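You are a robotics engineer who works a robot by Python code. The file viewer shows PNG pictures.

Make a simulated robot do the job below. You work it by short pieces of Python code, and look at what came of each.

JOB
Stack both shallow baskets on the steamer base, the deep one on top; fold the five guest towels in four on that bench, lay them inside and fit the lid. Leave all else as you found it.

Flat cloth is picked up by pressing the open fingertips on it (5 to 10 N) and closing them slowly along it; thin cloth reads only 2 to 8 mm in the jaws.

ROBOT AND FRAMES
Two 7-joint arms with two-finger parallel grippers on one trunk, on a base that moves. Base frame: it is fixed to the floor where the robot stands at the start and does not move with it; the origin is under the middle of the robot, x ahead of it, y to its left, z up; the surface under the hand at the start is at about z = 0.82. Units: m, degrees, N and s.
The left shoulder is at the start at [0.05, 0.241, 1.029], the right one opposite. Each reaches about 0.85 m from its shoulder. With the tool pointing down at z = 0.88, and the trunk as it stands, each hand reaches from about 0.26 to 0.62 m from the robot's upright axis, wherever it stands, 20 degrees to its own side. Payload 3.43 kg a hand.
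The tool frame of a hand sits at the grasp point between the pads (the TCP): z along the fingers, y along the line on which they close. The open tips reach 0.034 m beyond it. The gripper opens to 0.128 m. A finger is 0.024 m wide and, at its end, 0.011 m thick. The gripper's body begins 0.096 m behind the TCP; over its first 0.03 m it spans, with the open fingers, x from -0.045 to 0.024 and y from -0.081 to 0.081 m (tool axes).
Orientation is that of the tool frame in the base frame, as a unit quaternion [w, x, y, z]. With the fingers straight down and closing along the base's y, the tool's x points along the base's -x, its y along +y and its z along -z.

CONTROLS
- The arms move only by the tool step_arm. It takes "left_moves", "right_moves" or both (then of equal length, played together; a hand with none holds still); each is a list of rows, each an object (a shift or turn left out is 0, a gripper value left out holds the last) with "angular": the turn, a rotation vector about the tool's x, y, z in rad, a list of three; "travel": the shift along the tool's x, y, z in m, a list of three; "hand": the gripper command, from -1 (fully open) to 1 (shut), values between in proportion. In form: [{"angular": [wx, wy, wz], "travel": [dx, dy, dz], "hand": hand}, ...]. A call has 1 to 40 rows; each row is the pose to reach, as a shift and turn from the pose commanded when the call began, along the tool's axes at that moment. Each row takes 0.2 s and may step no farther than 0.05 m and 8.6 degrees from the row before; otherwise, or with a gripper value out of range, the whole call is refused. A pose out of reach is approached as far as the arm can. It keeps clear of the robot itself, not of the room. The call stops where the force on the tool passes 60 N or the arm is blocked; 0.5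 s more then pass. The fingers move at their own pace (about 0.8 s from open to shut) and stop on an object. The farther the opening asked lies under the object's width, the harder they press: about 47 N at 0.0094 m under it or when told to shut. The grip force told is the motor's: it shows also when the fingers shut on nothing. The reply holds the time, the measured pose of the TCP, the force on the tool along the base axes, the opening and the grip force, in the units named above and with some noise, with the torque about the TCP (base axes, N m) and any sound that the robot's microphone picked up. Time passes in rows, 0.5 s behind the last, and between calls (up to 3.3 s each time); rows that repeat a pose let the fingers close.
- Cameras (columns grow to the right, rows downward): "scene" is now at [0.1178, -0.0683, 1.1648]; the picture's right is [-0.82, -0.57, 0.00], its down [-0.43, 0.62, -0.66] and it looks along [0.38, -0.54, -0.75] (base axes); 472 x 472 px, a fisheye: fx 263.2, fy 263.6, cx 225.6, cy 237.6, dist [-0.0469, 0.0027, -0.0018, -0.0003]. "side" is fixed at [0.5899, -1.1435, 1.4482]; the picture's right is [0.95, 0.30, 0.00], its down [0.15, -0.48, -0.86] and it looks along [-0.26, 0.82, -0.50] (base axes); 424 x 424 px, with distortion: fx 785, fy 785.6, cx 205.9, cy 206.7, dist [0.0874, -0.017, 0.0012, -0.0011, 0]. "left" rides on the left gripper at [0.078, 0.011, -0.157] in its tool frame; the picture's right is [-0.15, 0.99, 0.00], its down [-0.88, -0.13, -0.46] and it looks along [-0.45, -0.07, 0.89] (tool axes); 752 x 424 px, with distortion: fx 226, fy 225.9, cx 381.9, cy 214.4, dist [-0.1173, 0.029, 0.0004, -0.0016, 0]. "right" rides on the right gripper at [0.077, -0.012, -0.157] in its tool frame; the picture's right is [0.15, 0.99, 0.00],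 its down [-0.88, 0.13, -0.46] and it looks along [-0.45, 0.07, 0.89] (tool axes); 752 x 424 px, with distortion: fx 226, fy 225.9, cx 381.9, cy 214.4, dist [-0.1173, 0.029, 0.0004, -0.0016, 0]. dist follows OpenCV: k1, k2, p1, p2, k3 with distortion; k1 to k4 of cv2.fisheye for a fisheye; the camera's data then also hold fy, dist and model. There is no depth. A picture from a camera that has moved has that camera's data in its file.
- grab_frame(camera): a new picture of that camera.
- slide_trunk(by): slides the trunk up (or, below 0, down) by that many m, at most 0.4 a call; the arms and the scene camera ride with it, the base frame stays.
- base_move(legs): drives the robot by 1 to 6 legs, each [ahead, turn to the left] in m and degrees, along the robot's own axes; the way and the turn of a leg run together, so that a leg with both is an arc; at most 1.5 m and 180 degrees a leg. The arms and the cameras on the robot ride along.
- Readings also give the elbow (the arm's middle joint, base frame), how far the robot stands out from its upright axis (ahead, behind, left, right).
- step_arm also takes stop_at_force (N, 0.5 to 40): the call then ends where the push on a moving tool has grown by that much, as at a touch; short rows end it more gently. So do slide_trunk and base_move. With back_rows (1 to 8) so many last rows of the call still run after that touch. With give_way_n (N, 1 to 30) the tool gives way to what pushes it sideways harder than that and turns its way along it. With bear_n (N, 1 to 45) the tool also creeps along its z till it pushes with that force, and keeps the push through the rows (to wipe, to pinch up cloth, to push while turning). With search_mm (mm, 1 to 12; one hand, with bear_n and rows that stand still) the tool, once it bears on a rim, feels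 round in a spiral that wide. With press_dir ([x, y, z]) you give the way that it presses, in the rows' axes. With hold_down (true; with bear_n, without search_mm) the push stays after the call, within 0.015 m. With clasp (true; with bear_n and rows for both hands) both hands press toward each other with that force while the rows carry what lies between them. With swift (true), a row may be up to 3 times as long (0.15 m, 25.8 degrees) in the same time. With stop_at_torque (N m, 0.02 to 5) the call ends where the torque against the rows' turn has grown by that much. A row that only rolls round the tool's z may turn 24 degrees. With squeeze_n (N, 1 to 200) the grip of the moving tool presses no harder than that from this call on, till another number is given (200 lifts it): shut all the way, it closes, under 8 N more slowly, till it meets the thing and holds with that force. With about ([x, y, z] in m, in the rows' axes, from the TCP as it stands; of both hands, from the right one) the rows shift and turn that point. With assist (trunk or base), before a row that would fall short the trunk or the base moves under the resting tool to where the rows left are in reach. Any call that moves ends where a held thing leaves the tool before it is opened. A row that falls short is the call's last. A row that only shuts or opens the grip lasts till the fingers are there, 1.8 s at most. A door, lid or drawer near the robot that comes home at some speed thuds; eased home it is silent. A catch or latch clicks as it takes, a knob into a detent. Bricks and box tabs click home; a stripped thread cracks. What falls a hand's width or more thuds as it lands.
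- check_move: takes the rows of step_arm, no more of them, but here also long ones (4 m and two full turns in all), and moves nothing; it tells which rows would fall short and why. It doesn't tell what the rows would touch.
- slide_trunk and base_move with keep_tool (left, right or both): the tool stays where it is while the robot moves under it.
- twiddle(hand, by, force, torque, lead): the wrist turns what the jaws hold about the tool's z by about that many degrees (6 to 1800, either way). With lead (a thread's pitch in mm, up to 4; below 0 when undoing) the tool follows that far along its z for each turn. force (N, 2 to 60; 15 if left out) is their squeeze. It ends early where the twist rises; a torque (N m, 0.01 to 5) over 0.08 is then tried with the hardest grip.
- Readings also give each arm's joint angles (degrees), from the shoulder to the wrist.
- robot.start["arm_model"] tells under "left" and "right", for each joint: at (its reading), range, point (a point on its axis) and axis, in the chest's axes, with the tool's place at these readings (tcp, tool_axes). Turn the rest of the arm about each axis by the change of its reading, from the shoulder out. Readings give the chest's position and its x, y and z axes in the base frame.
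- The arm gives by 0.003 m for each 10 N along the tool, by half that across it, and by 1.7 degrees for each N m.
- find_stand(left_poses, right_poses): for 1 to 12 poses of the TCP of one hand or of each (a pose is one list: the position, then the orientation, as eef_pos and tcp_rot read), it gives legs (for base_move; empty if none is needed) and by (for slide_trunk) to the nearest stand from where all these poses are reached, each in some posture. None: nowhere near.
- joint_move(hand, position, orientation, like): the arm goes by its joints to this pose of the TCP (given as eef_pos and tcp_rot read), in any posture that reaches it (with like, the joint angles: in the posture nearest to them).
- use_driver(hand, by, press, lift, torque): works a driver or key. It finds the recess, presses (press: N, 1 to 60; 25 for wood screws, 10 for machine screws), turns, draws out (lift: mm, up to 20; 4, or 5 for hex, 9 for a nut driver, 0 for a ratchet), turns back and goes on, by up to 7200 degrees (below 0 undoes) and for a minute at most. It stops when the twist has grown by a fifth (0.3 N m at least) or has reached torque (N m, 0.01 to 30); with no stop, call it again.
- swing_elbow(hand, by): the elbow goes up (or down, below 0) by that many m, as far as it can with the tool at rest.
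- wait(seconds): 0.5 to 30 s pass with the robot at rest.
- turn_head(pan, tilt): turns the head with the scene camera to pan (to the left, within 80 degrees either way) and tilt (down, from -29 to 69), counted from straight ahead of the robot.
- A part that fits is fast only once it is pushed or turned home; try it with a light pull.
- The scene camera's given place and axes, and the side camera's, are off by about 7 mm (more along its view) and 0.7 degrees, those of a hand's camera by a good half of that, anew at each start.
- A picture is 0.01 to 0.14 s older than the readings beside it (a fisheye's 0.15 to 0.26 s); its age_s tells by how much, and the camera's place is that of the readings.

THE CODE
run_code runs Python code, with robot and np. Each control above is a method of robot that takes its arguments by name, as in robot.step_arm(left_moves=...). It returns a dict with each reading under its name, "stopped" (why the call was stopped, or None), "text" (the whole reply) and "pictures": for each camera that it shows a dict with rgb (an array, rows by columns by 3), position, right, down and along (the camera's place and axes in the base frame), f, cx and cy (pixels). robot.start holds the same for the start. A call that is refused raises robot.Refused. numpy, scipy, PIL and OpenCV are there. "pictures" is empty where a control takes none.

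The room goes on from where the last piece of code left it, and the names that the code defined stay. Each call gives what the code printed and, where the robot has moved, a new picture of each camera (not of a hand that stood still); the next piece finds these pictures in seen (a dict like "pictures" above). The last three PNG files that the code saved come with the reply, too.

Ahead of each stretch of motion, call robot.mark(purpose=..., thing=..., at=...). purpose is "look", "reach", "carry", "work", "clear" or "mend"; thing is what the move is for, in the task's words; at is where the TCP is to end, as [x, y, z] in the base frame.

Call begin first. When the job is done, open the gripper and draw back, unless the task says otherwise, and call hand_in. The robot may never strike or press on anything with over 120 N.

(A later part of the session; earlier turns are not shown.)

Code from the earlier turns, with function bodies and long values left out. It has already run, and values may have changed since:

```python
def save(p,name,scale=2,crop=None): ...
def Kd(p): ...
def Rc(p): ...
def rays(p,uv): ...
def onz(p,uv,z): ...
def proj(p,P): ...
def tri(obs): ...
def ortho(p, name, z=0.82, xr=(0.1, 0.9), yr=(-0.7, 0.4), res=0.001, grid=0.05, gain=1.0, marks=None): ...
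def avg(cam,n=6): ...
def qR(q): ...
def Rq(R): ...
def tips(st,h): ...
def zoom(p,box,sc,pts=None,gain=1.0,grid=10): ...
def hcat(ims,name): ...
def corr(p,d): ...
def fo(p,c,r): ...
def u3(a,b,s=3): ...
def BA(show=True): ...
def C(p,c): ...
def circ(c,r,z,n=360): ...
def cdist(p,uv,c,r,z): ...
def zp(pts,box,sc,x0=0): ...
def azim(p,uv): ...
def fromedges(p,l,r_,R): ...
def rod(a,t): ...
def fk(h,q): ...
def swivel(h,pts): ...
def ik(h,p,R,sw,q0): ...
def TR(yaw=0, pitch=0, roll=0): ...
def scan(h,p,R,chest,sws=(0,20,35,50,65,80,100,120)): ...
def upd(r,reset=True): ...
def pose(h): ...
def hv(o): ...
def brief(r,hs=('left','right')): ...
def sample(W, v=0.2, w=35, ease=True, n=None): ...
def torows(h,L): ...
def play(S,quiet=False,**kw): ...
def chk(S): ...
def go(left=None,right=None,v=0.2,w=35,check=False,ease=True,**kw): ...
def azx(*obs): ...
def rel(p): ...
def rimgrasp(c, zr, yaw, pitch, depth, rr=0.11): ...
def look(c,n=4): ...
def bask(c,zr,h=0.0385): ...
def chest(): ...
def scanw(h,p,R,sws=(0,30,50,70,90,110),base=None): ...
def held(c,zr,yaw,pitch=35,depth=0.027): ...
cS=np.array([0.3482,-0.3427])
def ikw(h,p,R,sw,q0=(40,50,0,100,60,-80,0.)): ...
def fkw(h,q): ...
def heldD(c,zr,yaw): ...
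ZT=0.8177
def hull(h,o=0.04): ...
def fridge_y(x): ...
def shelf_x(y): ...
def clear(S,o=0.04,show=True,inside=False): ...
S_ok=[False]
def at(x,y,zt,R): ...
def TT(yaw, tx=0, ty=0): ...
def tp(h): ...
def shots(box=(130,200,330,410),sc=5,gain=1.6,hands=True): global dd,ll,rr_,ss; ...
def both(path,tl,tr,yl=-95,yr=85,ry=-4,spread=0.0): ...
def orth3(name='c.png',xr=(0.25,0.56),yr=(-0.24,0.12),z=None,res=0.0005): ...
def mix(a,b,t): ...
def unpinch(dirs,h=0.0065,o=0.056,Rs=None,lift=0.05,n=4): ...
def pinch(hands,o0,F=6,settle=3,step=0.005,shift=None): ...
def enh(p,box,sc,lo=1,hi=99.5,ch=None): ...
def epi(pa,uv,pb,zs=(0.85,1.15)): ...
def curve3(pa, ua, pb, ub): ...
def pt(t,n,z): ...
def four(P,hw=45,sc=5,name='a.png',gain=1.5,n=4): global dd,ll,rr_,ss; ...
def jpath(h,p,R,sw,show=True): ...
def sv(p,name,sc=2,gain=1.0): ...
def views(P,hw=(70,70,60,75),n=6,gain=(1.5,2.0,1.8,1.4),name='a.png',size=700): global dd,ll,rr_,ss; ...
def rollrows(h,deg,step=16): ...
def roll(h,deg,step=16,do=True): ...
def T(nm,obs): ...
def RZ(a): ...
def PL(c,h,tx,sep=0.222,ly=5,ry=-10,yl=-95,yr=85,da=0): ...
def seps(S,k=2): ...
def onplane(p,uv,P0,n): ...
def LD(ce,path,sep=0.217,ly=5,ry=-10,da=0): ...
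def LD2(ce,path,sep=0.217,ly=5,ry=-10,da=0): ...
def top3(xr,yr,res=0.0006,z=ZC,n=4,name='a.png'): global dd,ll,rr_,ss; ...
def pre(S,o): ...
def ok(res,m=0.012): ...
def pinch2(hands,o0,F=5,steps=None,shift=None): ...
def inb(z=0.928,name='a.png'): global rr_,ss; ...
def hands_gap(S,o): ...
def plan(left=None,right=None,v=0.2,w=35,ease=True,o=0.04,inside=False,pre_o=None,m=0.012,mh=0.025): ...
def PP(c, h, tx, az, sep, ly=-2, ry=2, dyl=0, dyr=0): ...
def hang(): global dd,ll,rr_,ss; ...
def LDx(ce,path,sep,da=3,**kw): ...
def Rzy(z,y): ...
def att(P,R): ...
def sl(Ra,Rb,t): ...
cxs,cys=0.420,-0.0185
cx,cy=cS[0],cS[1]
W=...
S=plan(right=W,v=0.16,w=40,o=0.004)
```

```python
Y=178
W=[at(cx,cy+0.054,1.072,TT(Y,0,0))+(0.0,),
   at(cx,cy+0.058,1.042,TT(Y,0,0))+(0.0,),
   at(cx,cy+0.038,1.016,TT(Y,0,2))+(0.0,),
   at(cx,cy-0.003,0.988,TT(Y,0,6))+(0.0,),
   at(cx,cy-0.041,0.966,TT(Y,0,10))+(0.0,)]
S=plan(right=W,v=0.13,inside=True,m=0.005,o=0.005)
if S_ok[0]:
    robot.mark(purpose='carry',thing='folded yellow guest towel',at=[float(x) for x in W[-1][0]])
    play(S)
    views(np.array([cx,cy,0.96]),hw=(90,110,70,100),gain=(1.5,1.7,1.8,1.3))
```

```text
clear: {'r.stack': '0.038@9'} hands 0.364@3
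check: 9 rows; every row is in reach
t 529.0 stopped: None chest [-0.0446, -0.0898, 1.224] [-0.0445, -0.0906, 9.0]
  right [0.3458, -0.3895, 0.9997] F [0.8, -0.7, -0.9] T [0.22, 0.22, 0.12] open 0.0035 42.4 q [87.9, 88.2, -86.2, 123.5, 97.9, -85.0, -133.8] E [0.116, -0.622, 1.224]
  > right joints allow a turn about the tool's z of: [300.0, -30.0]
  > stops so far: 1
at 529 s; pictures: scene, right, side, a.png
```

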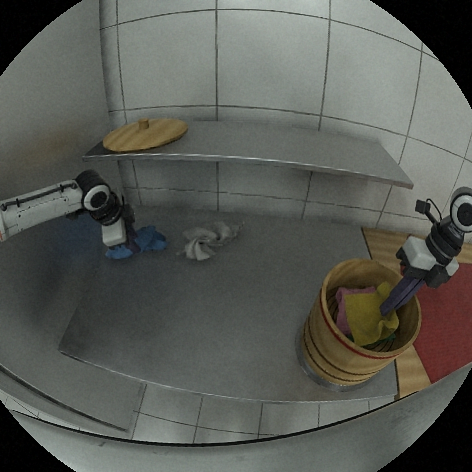

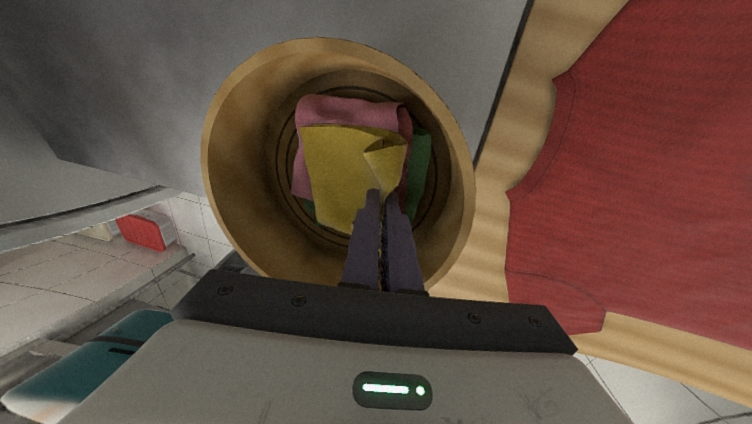

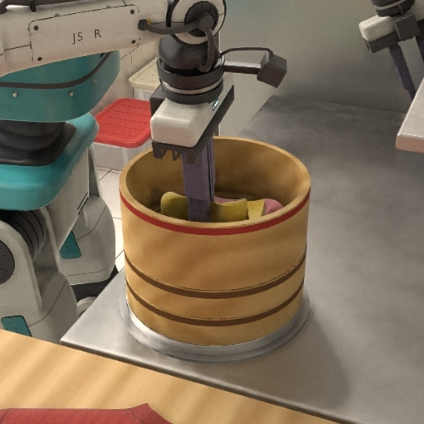

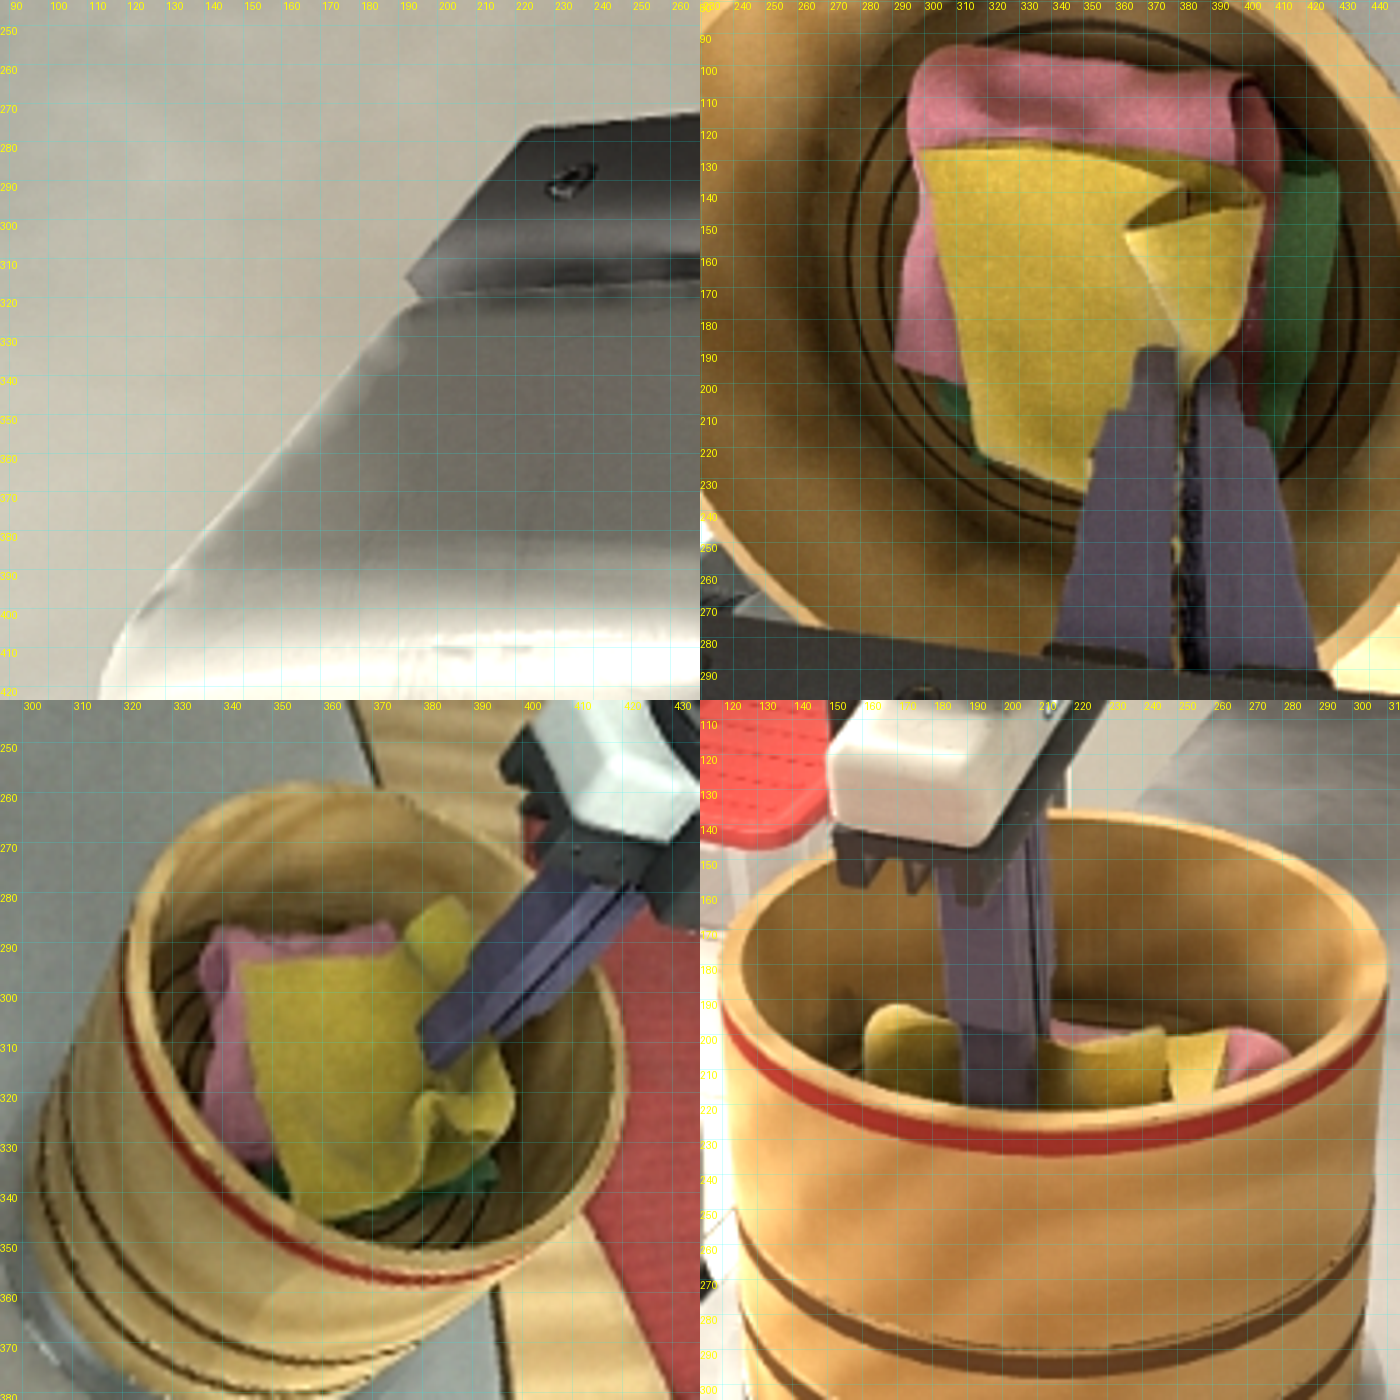

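```python
W=[at(cx,cy-0.050,0.967,TT(Y,0,3))+(0.046,),
   at(cx,cy-0.049,1.0,TT(Y-3,0,0))+(0.046,),
   at(cx+0.012,cy-0.02,1.05,TT(150,0,0))+(0.046,),
   at(cx+0.029,cy+0.03,1.06,TT(95,0,0))+(0.046,)]
S=plan(right=W,v=0.12,w=45,inside=True,m=0.004,pre_o=0.04,o=0.046)
if S_ok[0]:
    robot.mark(purpose='clear',thing='folded yellow guest towel',at=[float(x) for x in W[-1][0]])
    play(S)
    inb(0.952)
```

```text
clear: {'r.stack': '0.012@2'} hands 0.418@14
check: 14 rows; every row is in reach
t 532.9 stopped: None chest [-0.0446, -0.0899, 1.2243] [-0.0446, -0.0906, 9.0]
  right [0.3756, -0.3116, 1.0942] F [-0.9, -0.9, -1.4] T [0.21, -0.43, 0.17] open 0.0455 0.0 q [103.1, 63.7, -84.7, 117.3, 103.2, -102.6, -30.6] E [0.23, -0.564, 1.261]
  > right joints allow a turn about the tool's z of: [200.0, -140.0]
  > stops so far: 1
at 533 s; pictures: scene, right, side, a.png
```

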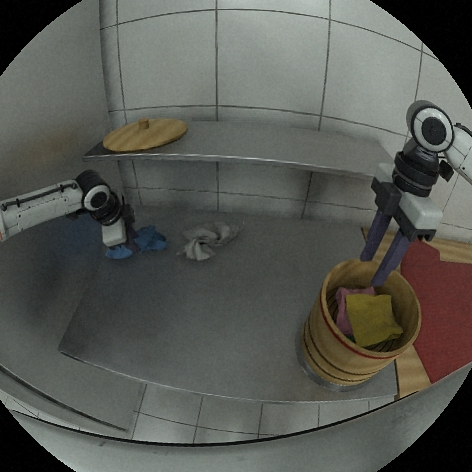

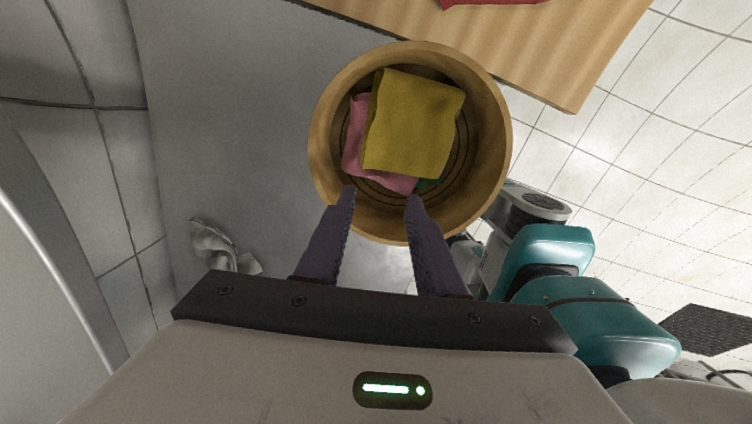

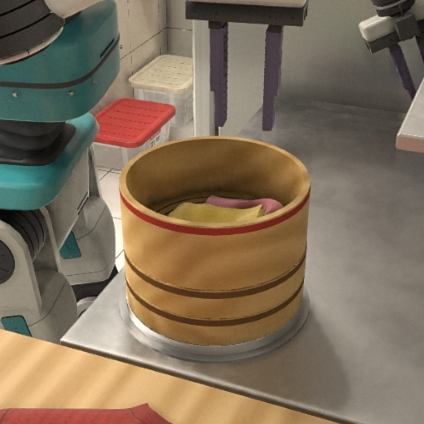

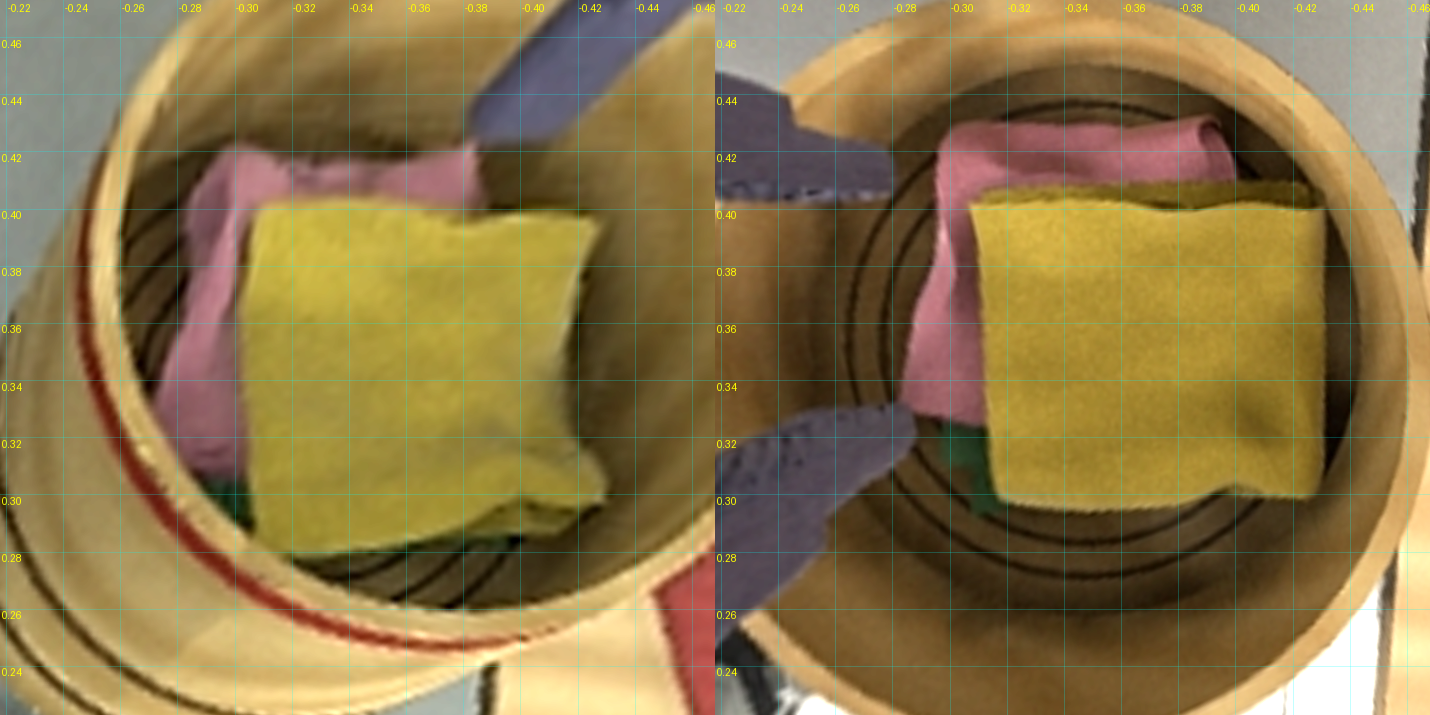

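```python
ss=look('scene',16); rr_=look('right',12)
hcat([zoom(ss,(168,212,252,272),11,gain=2.2),zoom(rr_,(180,205,275,285),8.3,gain=2.0)],'a.png')
```

```text
at 533 s; pictures: a.png
```

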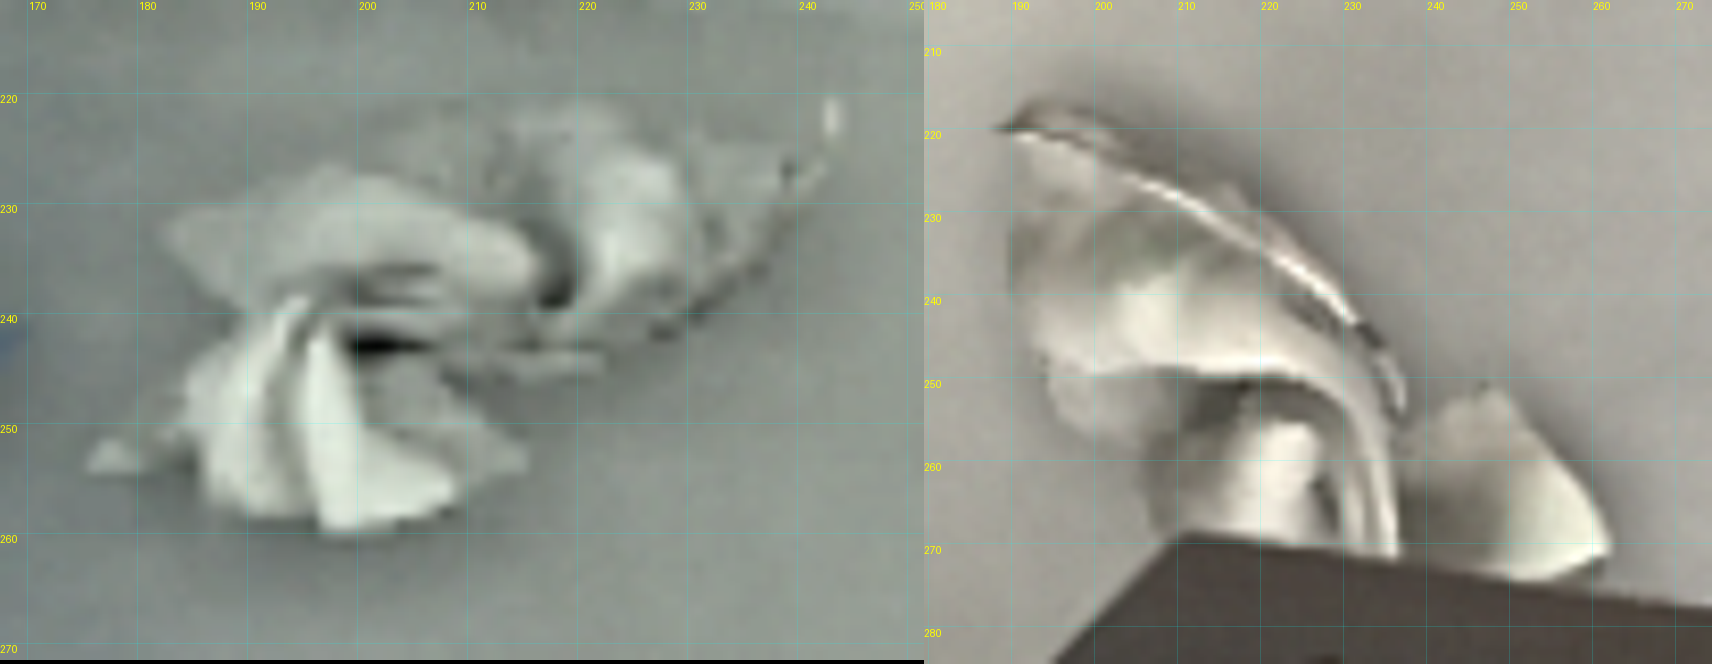

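```python
WL=[at(0.565,0.125,0.90,TT(-38,33,-3))+(0.045,), at(0.58,0.045,0.878,TR(-6,46))+(0.05,)]
S=plan(left=WL,v=0.18,w=42,o=0.05)
if S_ok[0]:
    robot.mark(purpose='reach',thing='white guest towel',at=[0.61,0.04,0.855])
    play(S)
    ll=look('left',14); rr_=look('right',8)
    zoom(ll,(300,120,460,240),9,gain=2.3).save('a.png')
```

```text
clear: {'l.shelf': '0.060@1', 'l.tips': '0.052@10', 'l.elbowworst': '0.007@2'} hands 0.279@10
check: 10 rows; every row is in reach
t 535.4 stopped: None chest [-0.0446, -0.0898, 1.2246] [-0.0446, -0.0906, 9.0]
  left [0.5561, 0.0475, 0.9009] F [-0.1, 0.6, 0.9] T [-0.05, 0.16, -0.09] open 0.0499 0.1 q [72.2, 25.0, -95.2, 90.7, 29.2, -55.6, 72.1] E [0.224, 0.309, 1.134]
  > left joints allow a turn about the tool's z of: [290.0, -170.0]
  > stops so far: 1
at 535 s; pictures: scene, left, side, a.png
```

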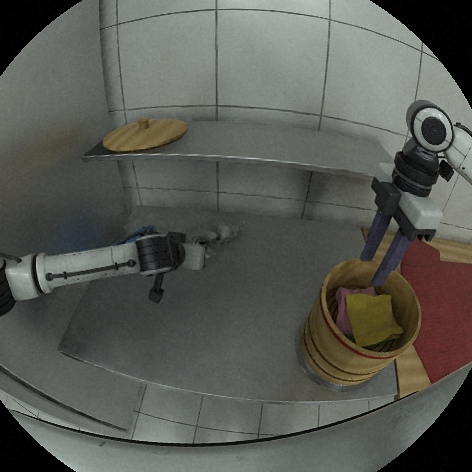

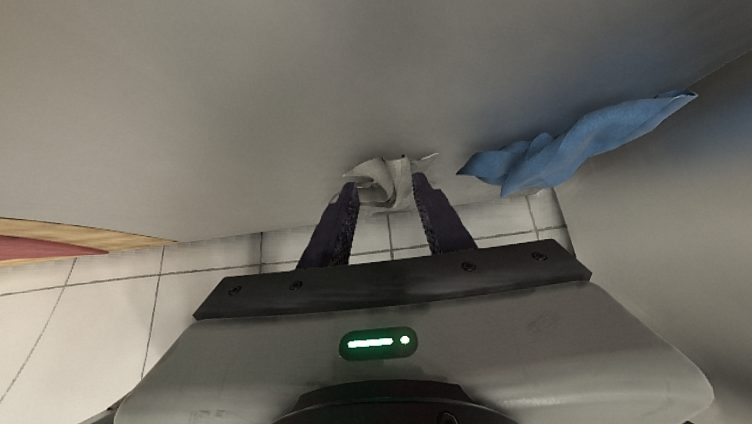

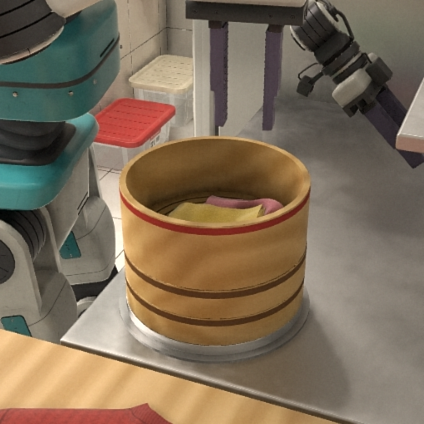

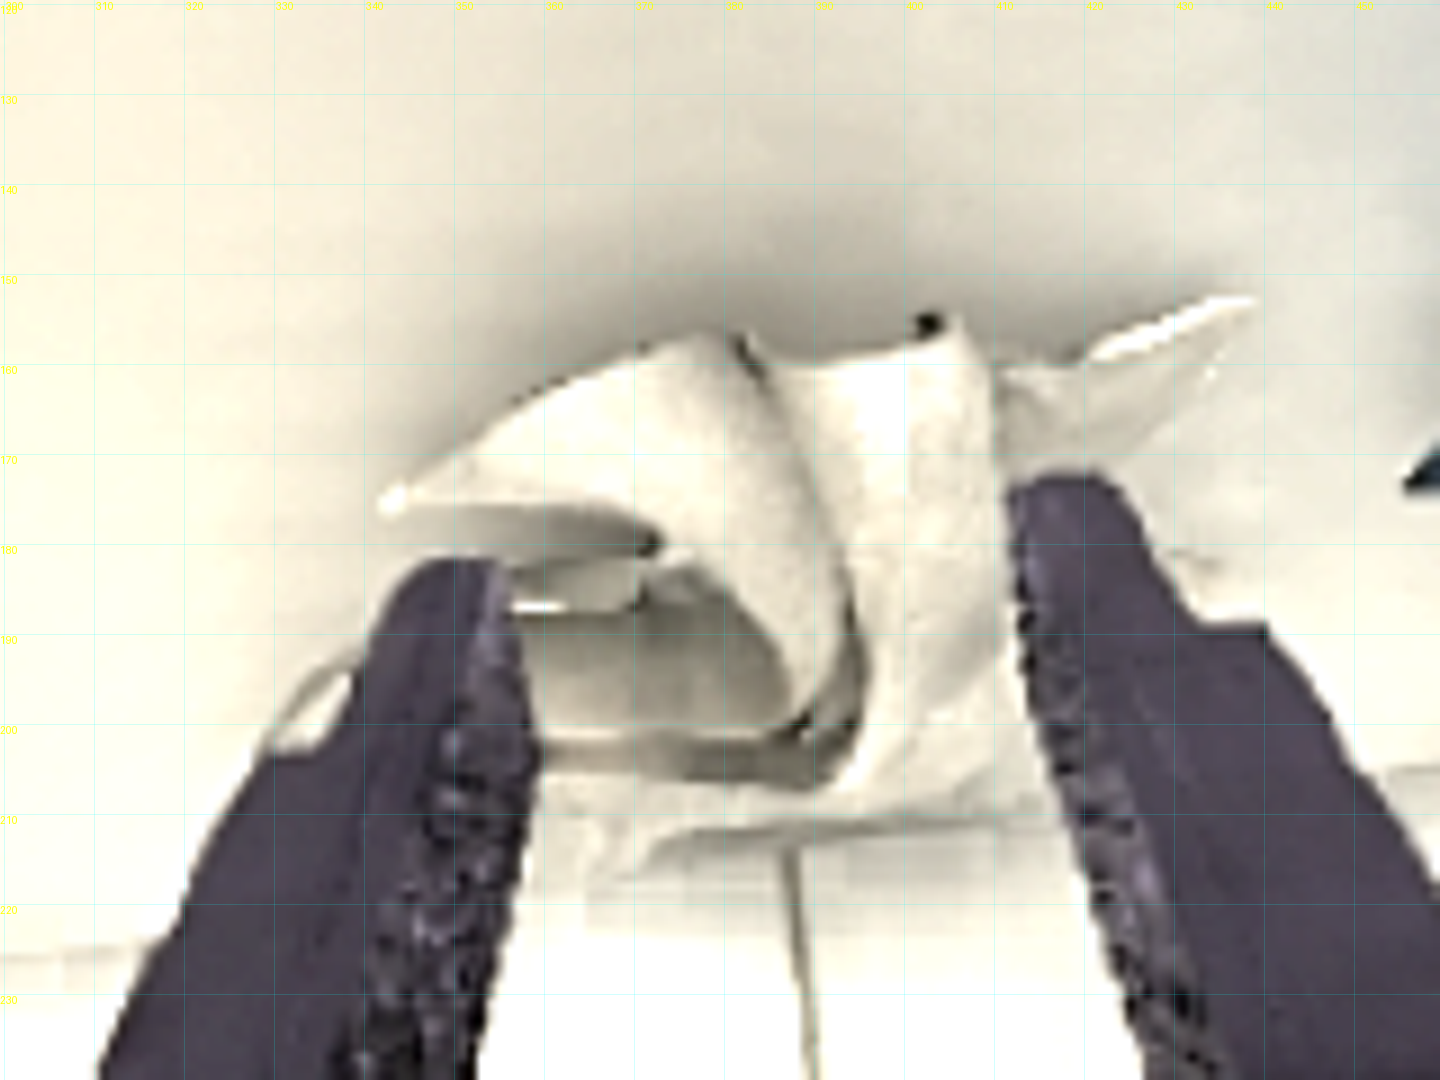

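```python
T('A',[(ll,(342,176)),(ss,(215,254)),(rr_,(248,251))])
T('A2',[(ll,(342,176)),(ss,(209,256))])
T('A3',[(ll,(342,176)),(rr_,(248,251))])
T('ridge front',[(ll,(379,157)),(ss,(198,260)),(rr_,(262,271))])
T('ridge top',[(ll,(389,199)),(ss,(197,241.5))])
T('ridge2 front',[(ll,(404,157)),(ss,(187,257))])
T('B',[(ll,(439,153)),(ss,(175,254))])
T('notch',[(ll,(373,180)),(rr_,(238,262))])
zoom(rr_,(215,235,285,285),14,gain=2.0).save('a.png')
```

```text
A [ 0.6333 -0.0134  0.824 ] [0.0024 0.0042 0.0024] | ll [343.1 174.4] rr [249.  251.4] ss [216.  252.9] dd [449.4 204.8]
A2 [5.940e-01 8.000e-04 8.492e-01] [0.0016 0.0016] | ll [343.2 177. ] rr [260.3 266.1] ss [209.3 256.5] dd [426.1 183. ]
A3 [ 0.6348 -0.0154  0.8252] [0.0001 0.0001] | ll [342.1 176.1] rr [248.1 251. ] ss [216.7 252.3] dd [450.4 204.8]
ridge front [0.601  0.0371 0.8277] [0.003  0.003  0.0001] | ll [376.6 155.5] rr [262. 271.] ss [197.2 259.2] dd [430.3 184.9]
ridge top [0.6334 0.0399 0.8667] [0.0004 0.0004] | ll [388.7 198.9] rr [241.3 279.9] ss [196.9 241.4] dd [455.  165.4]
ridge2 front [0.5986 0.0656 0.8374] [0.0002 0.0002] | ll [403.9 156.9] rr [261.6 282.2] ss [187. 257.] dd [430.7 171.5]
B [0.6106 0.1031 0.8338] [0.0005 0.0005] | ll [439.4 153.1] rr [258.3 290.6] ss [175.1 254.1] dd [439.3 164.3]
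notch [0.6583 0.0199 0.8292] [0.0023 0.0023] | ll [374.1 181.4] rr [238.8 261.3] ss [205.6 245.2] dd [467.4 194. ]
at 535 s; pictures: a.png
```

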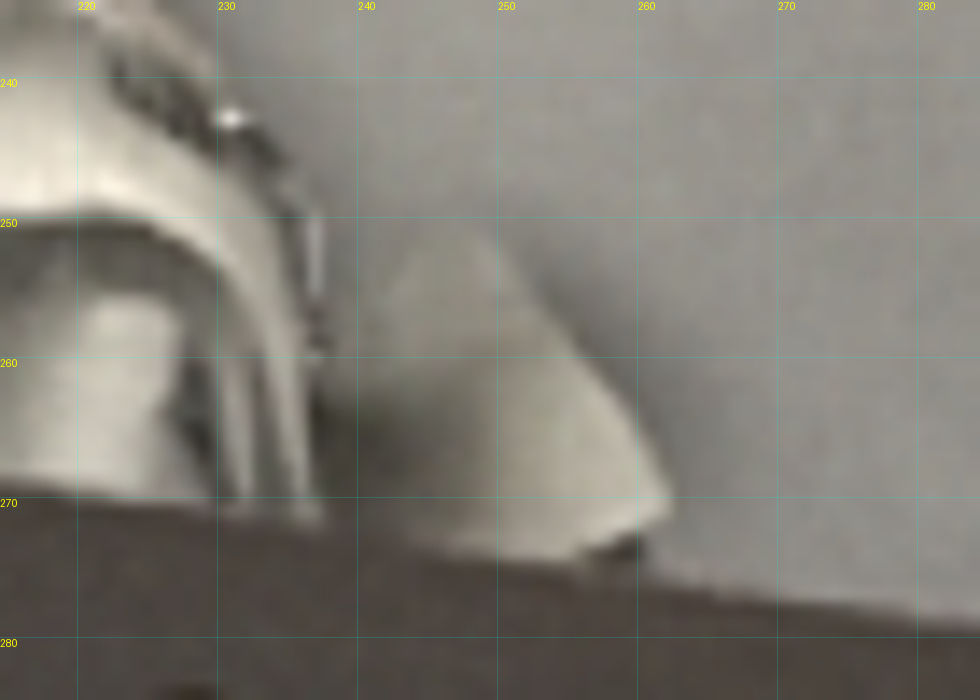

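```python
Rg=TR(-6,46)
WL=[at(0.603,0.070,0.855,Rg)+(0.042,), at(0.622,0.073,0.833,Rg)+(0.042,)]
S=plan(left=WL,v=0.1,o=0.042,m=0.003)
if S_ok[0]:
    play(S,quiet=True)
    robot.mark(purpose='work',thing='white guest towel',at=[float(x) for x in WL[-1][0]])
    pinch2(['left'],0.042,F=5)
    ll=look('left',10)
    zoom(ll,(300,120,460,240),7,gain=2.0).save('a.png')
```

```text
clear: {'l.tips': '0.007@5', 'l.elbowworst': '0.049@2'} hands 0.290@1
check: 5 rows; every row is in reach
t 539.9 stopped: None chest [-0.0451, -0.0899, 1.2246] [-0.0446, -0.0906, 9.0]
  left [0.6006, 0.0756, 0.8538] F [-1.0, 0.6, 5.2] T [0.07, 0.03, -0.14] open 0.0023 47.4 q [68.5, 21.4, -95.1, 73.8, 30.6, -43.5, 65.8] E [0.227, 0.29, 1.114]
  > left joints allow a turn about the tool's z of: [290.0, -180.0]
  > stops so far: 1
pinch took 3.1
at 540 s; pictures: scene, left, side, a.png
```

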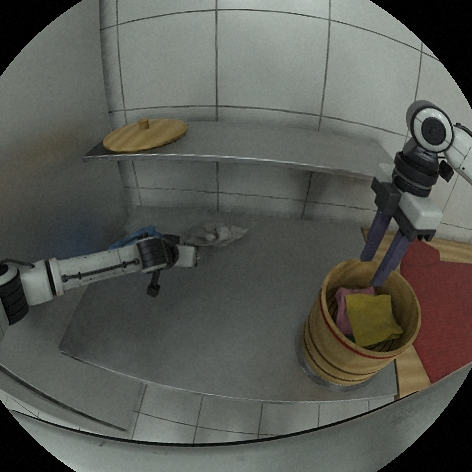

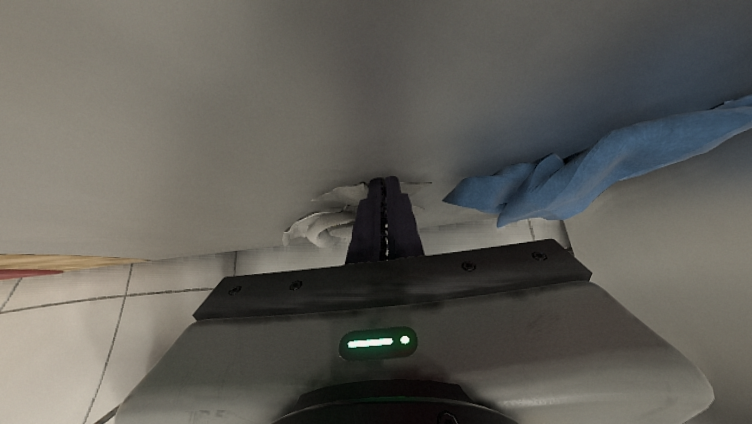

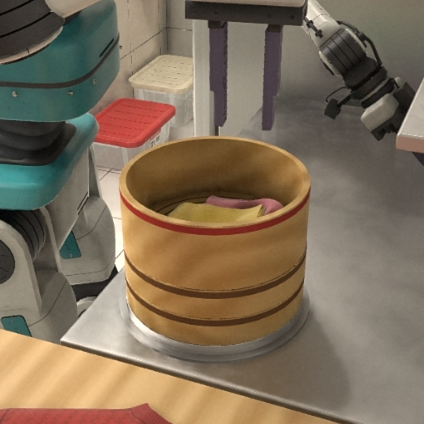

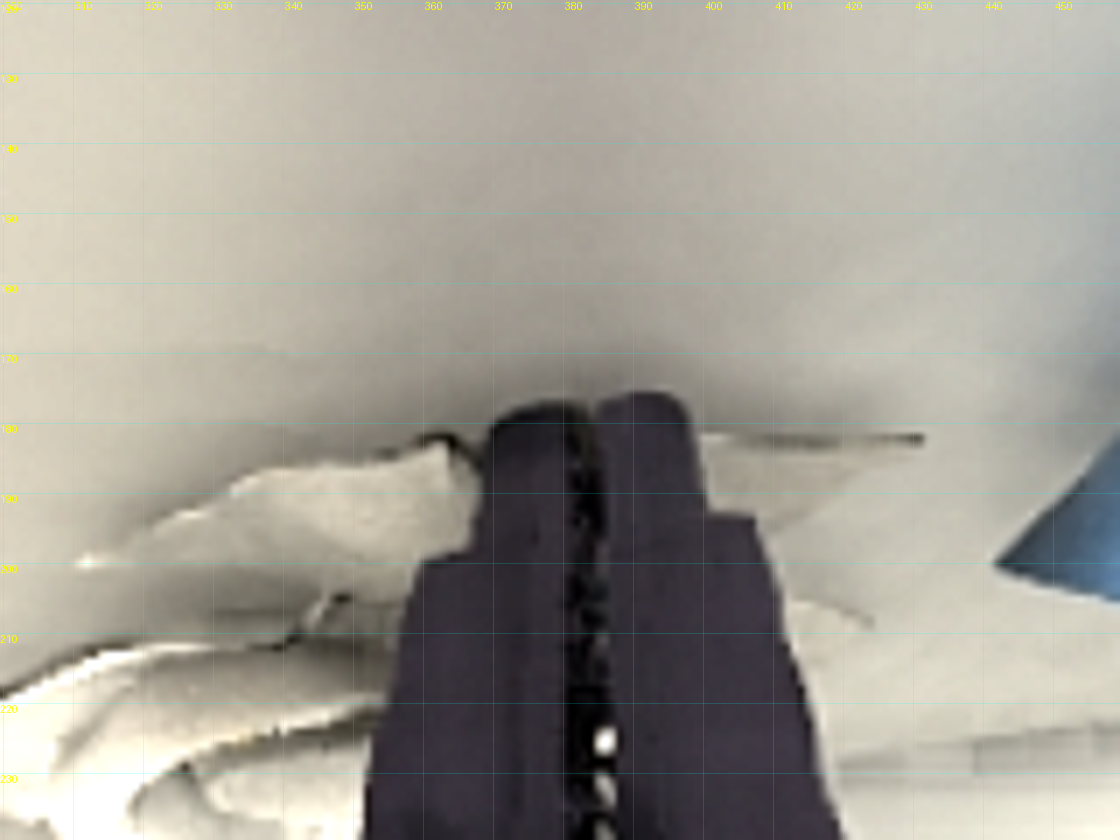

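```python
WL=[at(0.595,0.066,0.885,TR(-6,46))+(0.0,), at(0.535,0.04,1.02,TT(-5,38,-12))+(0.0,), at(0.528,0.008,1.19,TT(-4,30,-24))+(0.0,)]
WR=[at(0.39,-0.30,1.075,TT(76,8))+(0.04,), at(0.43,-0.25,1.08,TT(48,30,8))+(0.035,), at(0.473,-0.16,1.045,TR(24,55))+(0.03,)]
S=plan(left=WL,right=WR,v=0.18,w=40,o=0.04,m=0.002)
if S_ok[0]:
    robot.mark(purpose='carry',thing='white guest towel',at=[float(x) for x in WL[-1][0]])
    play(S)
    for i in range(3): ll=look('left',8)
    views(np.array([0.525,0.0,1.05]),hw=(110,120,80,110),gain=(1.5,2,1.8,1.4))
```

```text
clear: {'l.tips': '0.014@1', 'l.elbowworst': '0.011@8'} hands 0.171@10
check: 13 rows; every row is in reach
t 543.1 stopped: None chest [-0.0446, -0.0899, 1.2237] [-0.0446, -0.0906, 9.0]
  left [0.5111, 0.0193, 1.2157] F [1.1, 0.4, 0.3] T [0.13, 0.26, -0.27] open 0.0023 46.9 q [99.6, 27.6, -70.6, 88.0, 88.1, -77.3, 49.8] E [0.225, 0.323, 1.278]
  right [0.4469, -0.1709, 1.0635] F [1.0, -1.2, -1.5] T [0.3, -0.35, 0.16] open 0.0294 0.1 q [83.8, 59.0, -89.4, 140.8, 31.9, -71.2, 76.3] E [0.253, -0.547, 1.205]
  > left joints allow a turn about the tool's z of: [220.0, -120.0]
  > right joints allow a turn about the tool's z of: [170.0, -280.0]
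  > stops so far: 1
at 546 s; pictures: scene, right, left, side, a.png
```

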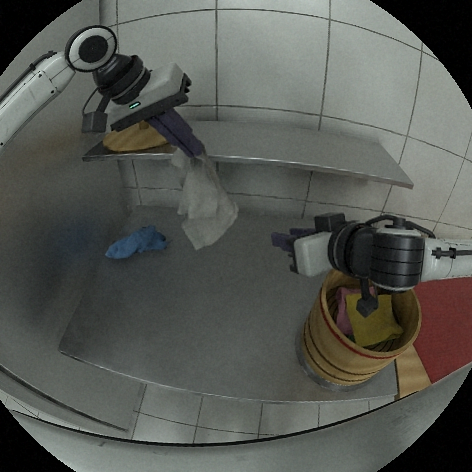

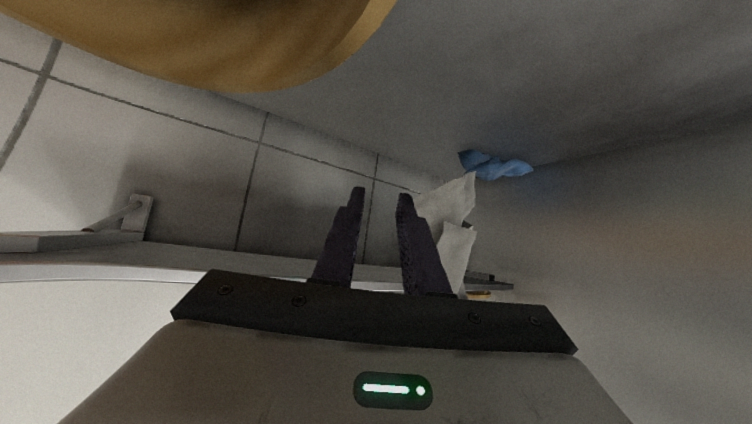

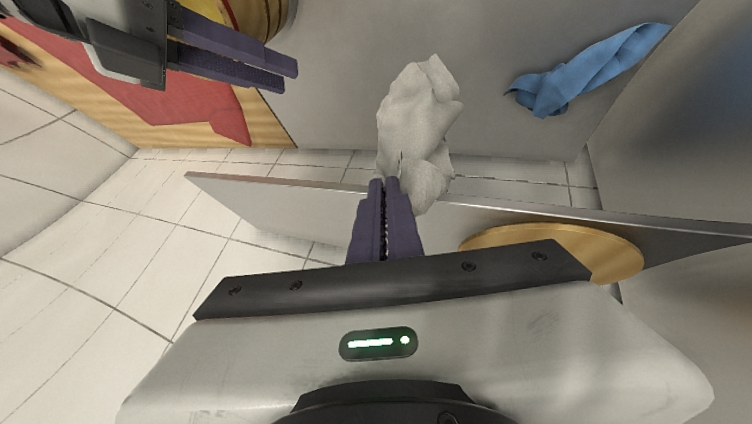

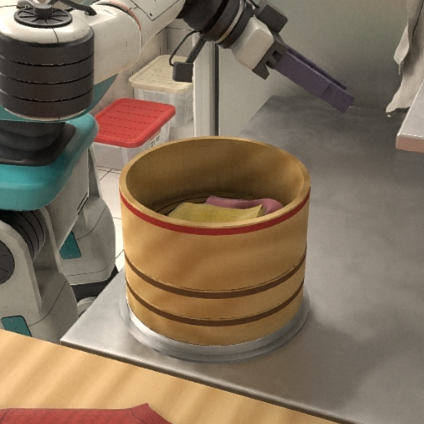

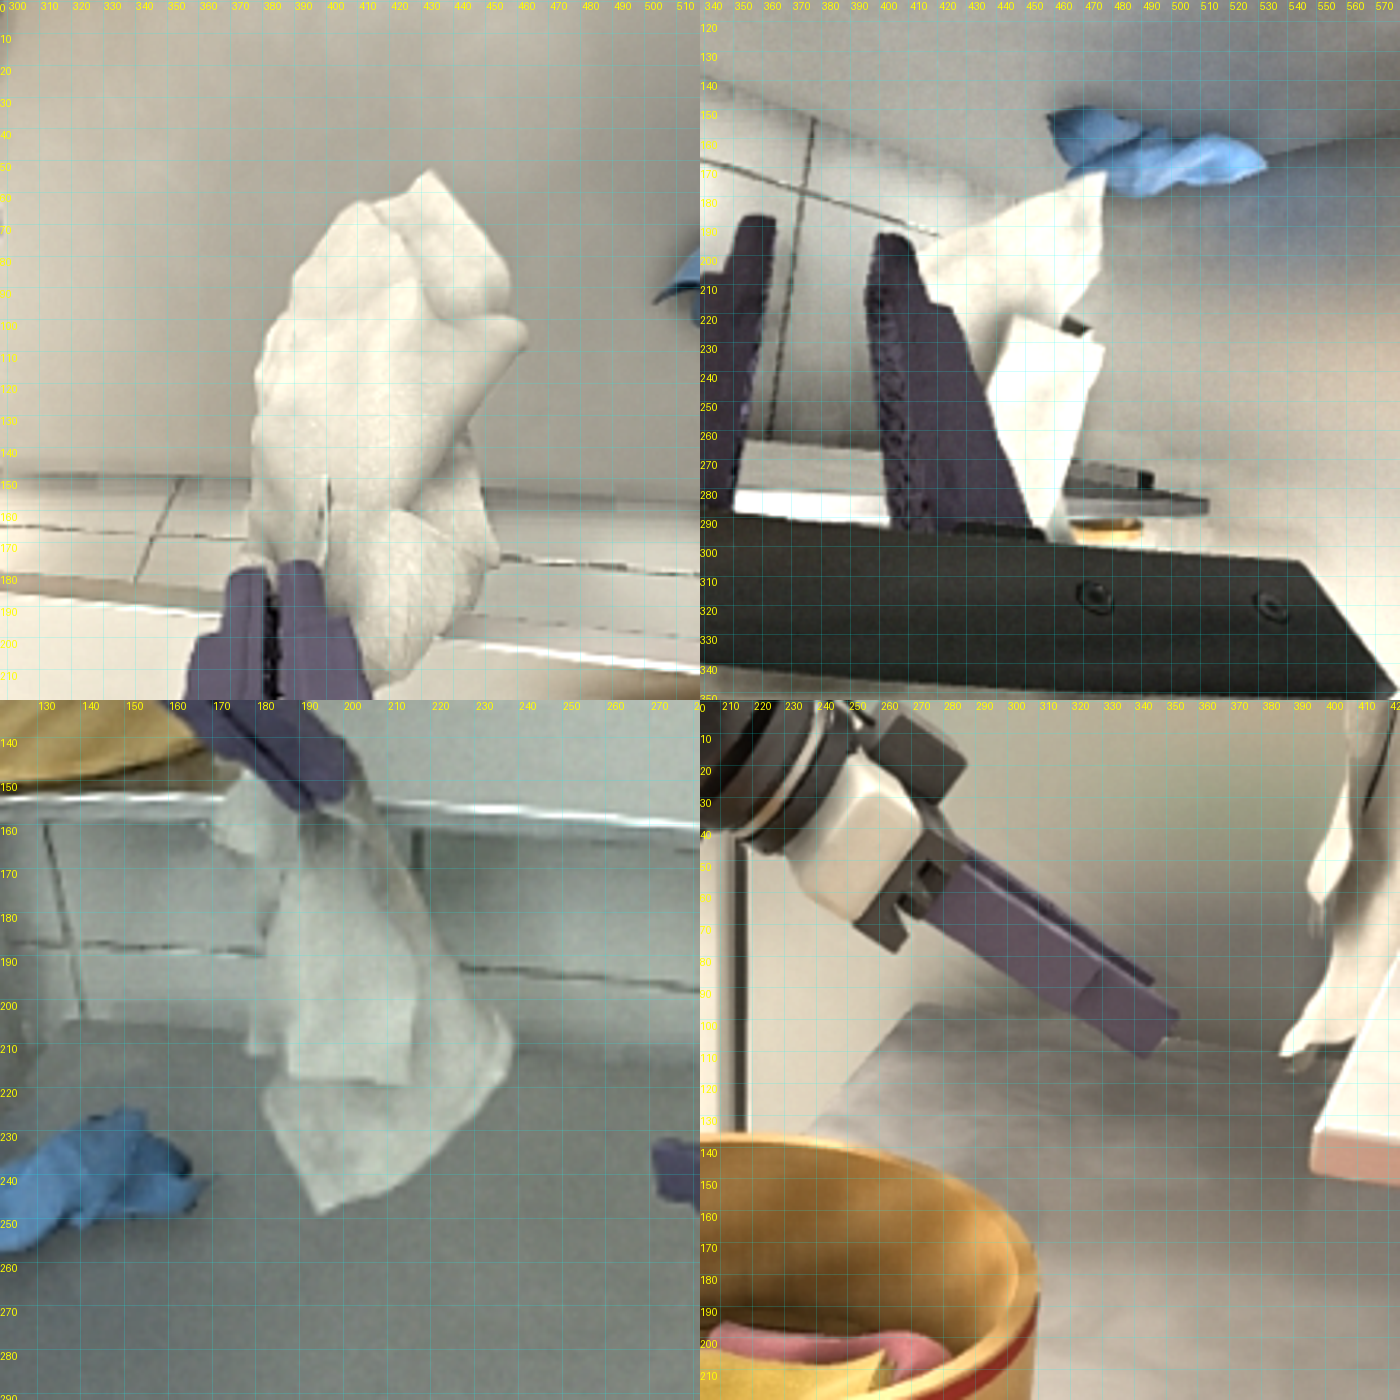

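```python
ll=look('left',14); rr_=look('right',14); ss=look('scene',16); dd=look('side',8)
def zc(p,box,sc,lo,hi,pts=None):
    q=dict(p); a=np.clip((p['rgb'].astype(float)-lo)/(hi-lo),0,1)*255; q['rgb']=a.astype(p['rgb'].dtype) if p['rgb'].dtype==np.uint8 else a
    return zoom(q,box,sc,pts=pts,gain=1.0)
hcat([zc(ll,(360,40,480,225),5,70,185),zc(rr_,(400,160,490,305),6.4,40,170)],'a.png')
hcat([zc(ss,(160,135,250,255),7.7,55,135),zc(dd,(375,0,424,125),7.4,60,230)],'b.png')
T('k',[(ll,(410,63)),(rr_,(444.5,221)),(ss,(214,220))])
T('low',[(ll,(432,53)),(rr_,(476,172)),(ss,(194,248))])
T('kf',[(rr_,(470,230)),(ss,(187,218))])
```

```text
k [ 0.5164 -0.0174  1.0295] [0.0279 0.0177 0.0104] | ll [397.4  83.5] rr [456.7 216.8] ss [210.6 223.7] dd [387.5  73.9]
low [0.5172 0.0192 0.9544] [0.0034 0.0019 0.0043] | ll [434.4  52.5] rr [476.3 173.2] ss [195.8 248.5] dd [385.1 111.5]
kf [0.5287 0.0315 1.0377] [0.0045 0.0045] | ll [436.2  91.8] rr [472.4 228.2] ss [188.  216.1] dd [400.   58.1]
at 546 s; pictures: a.png, b.png
```

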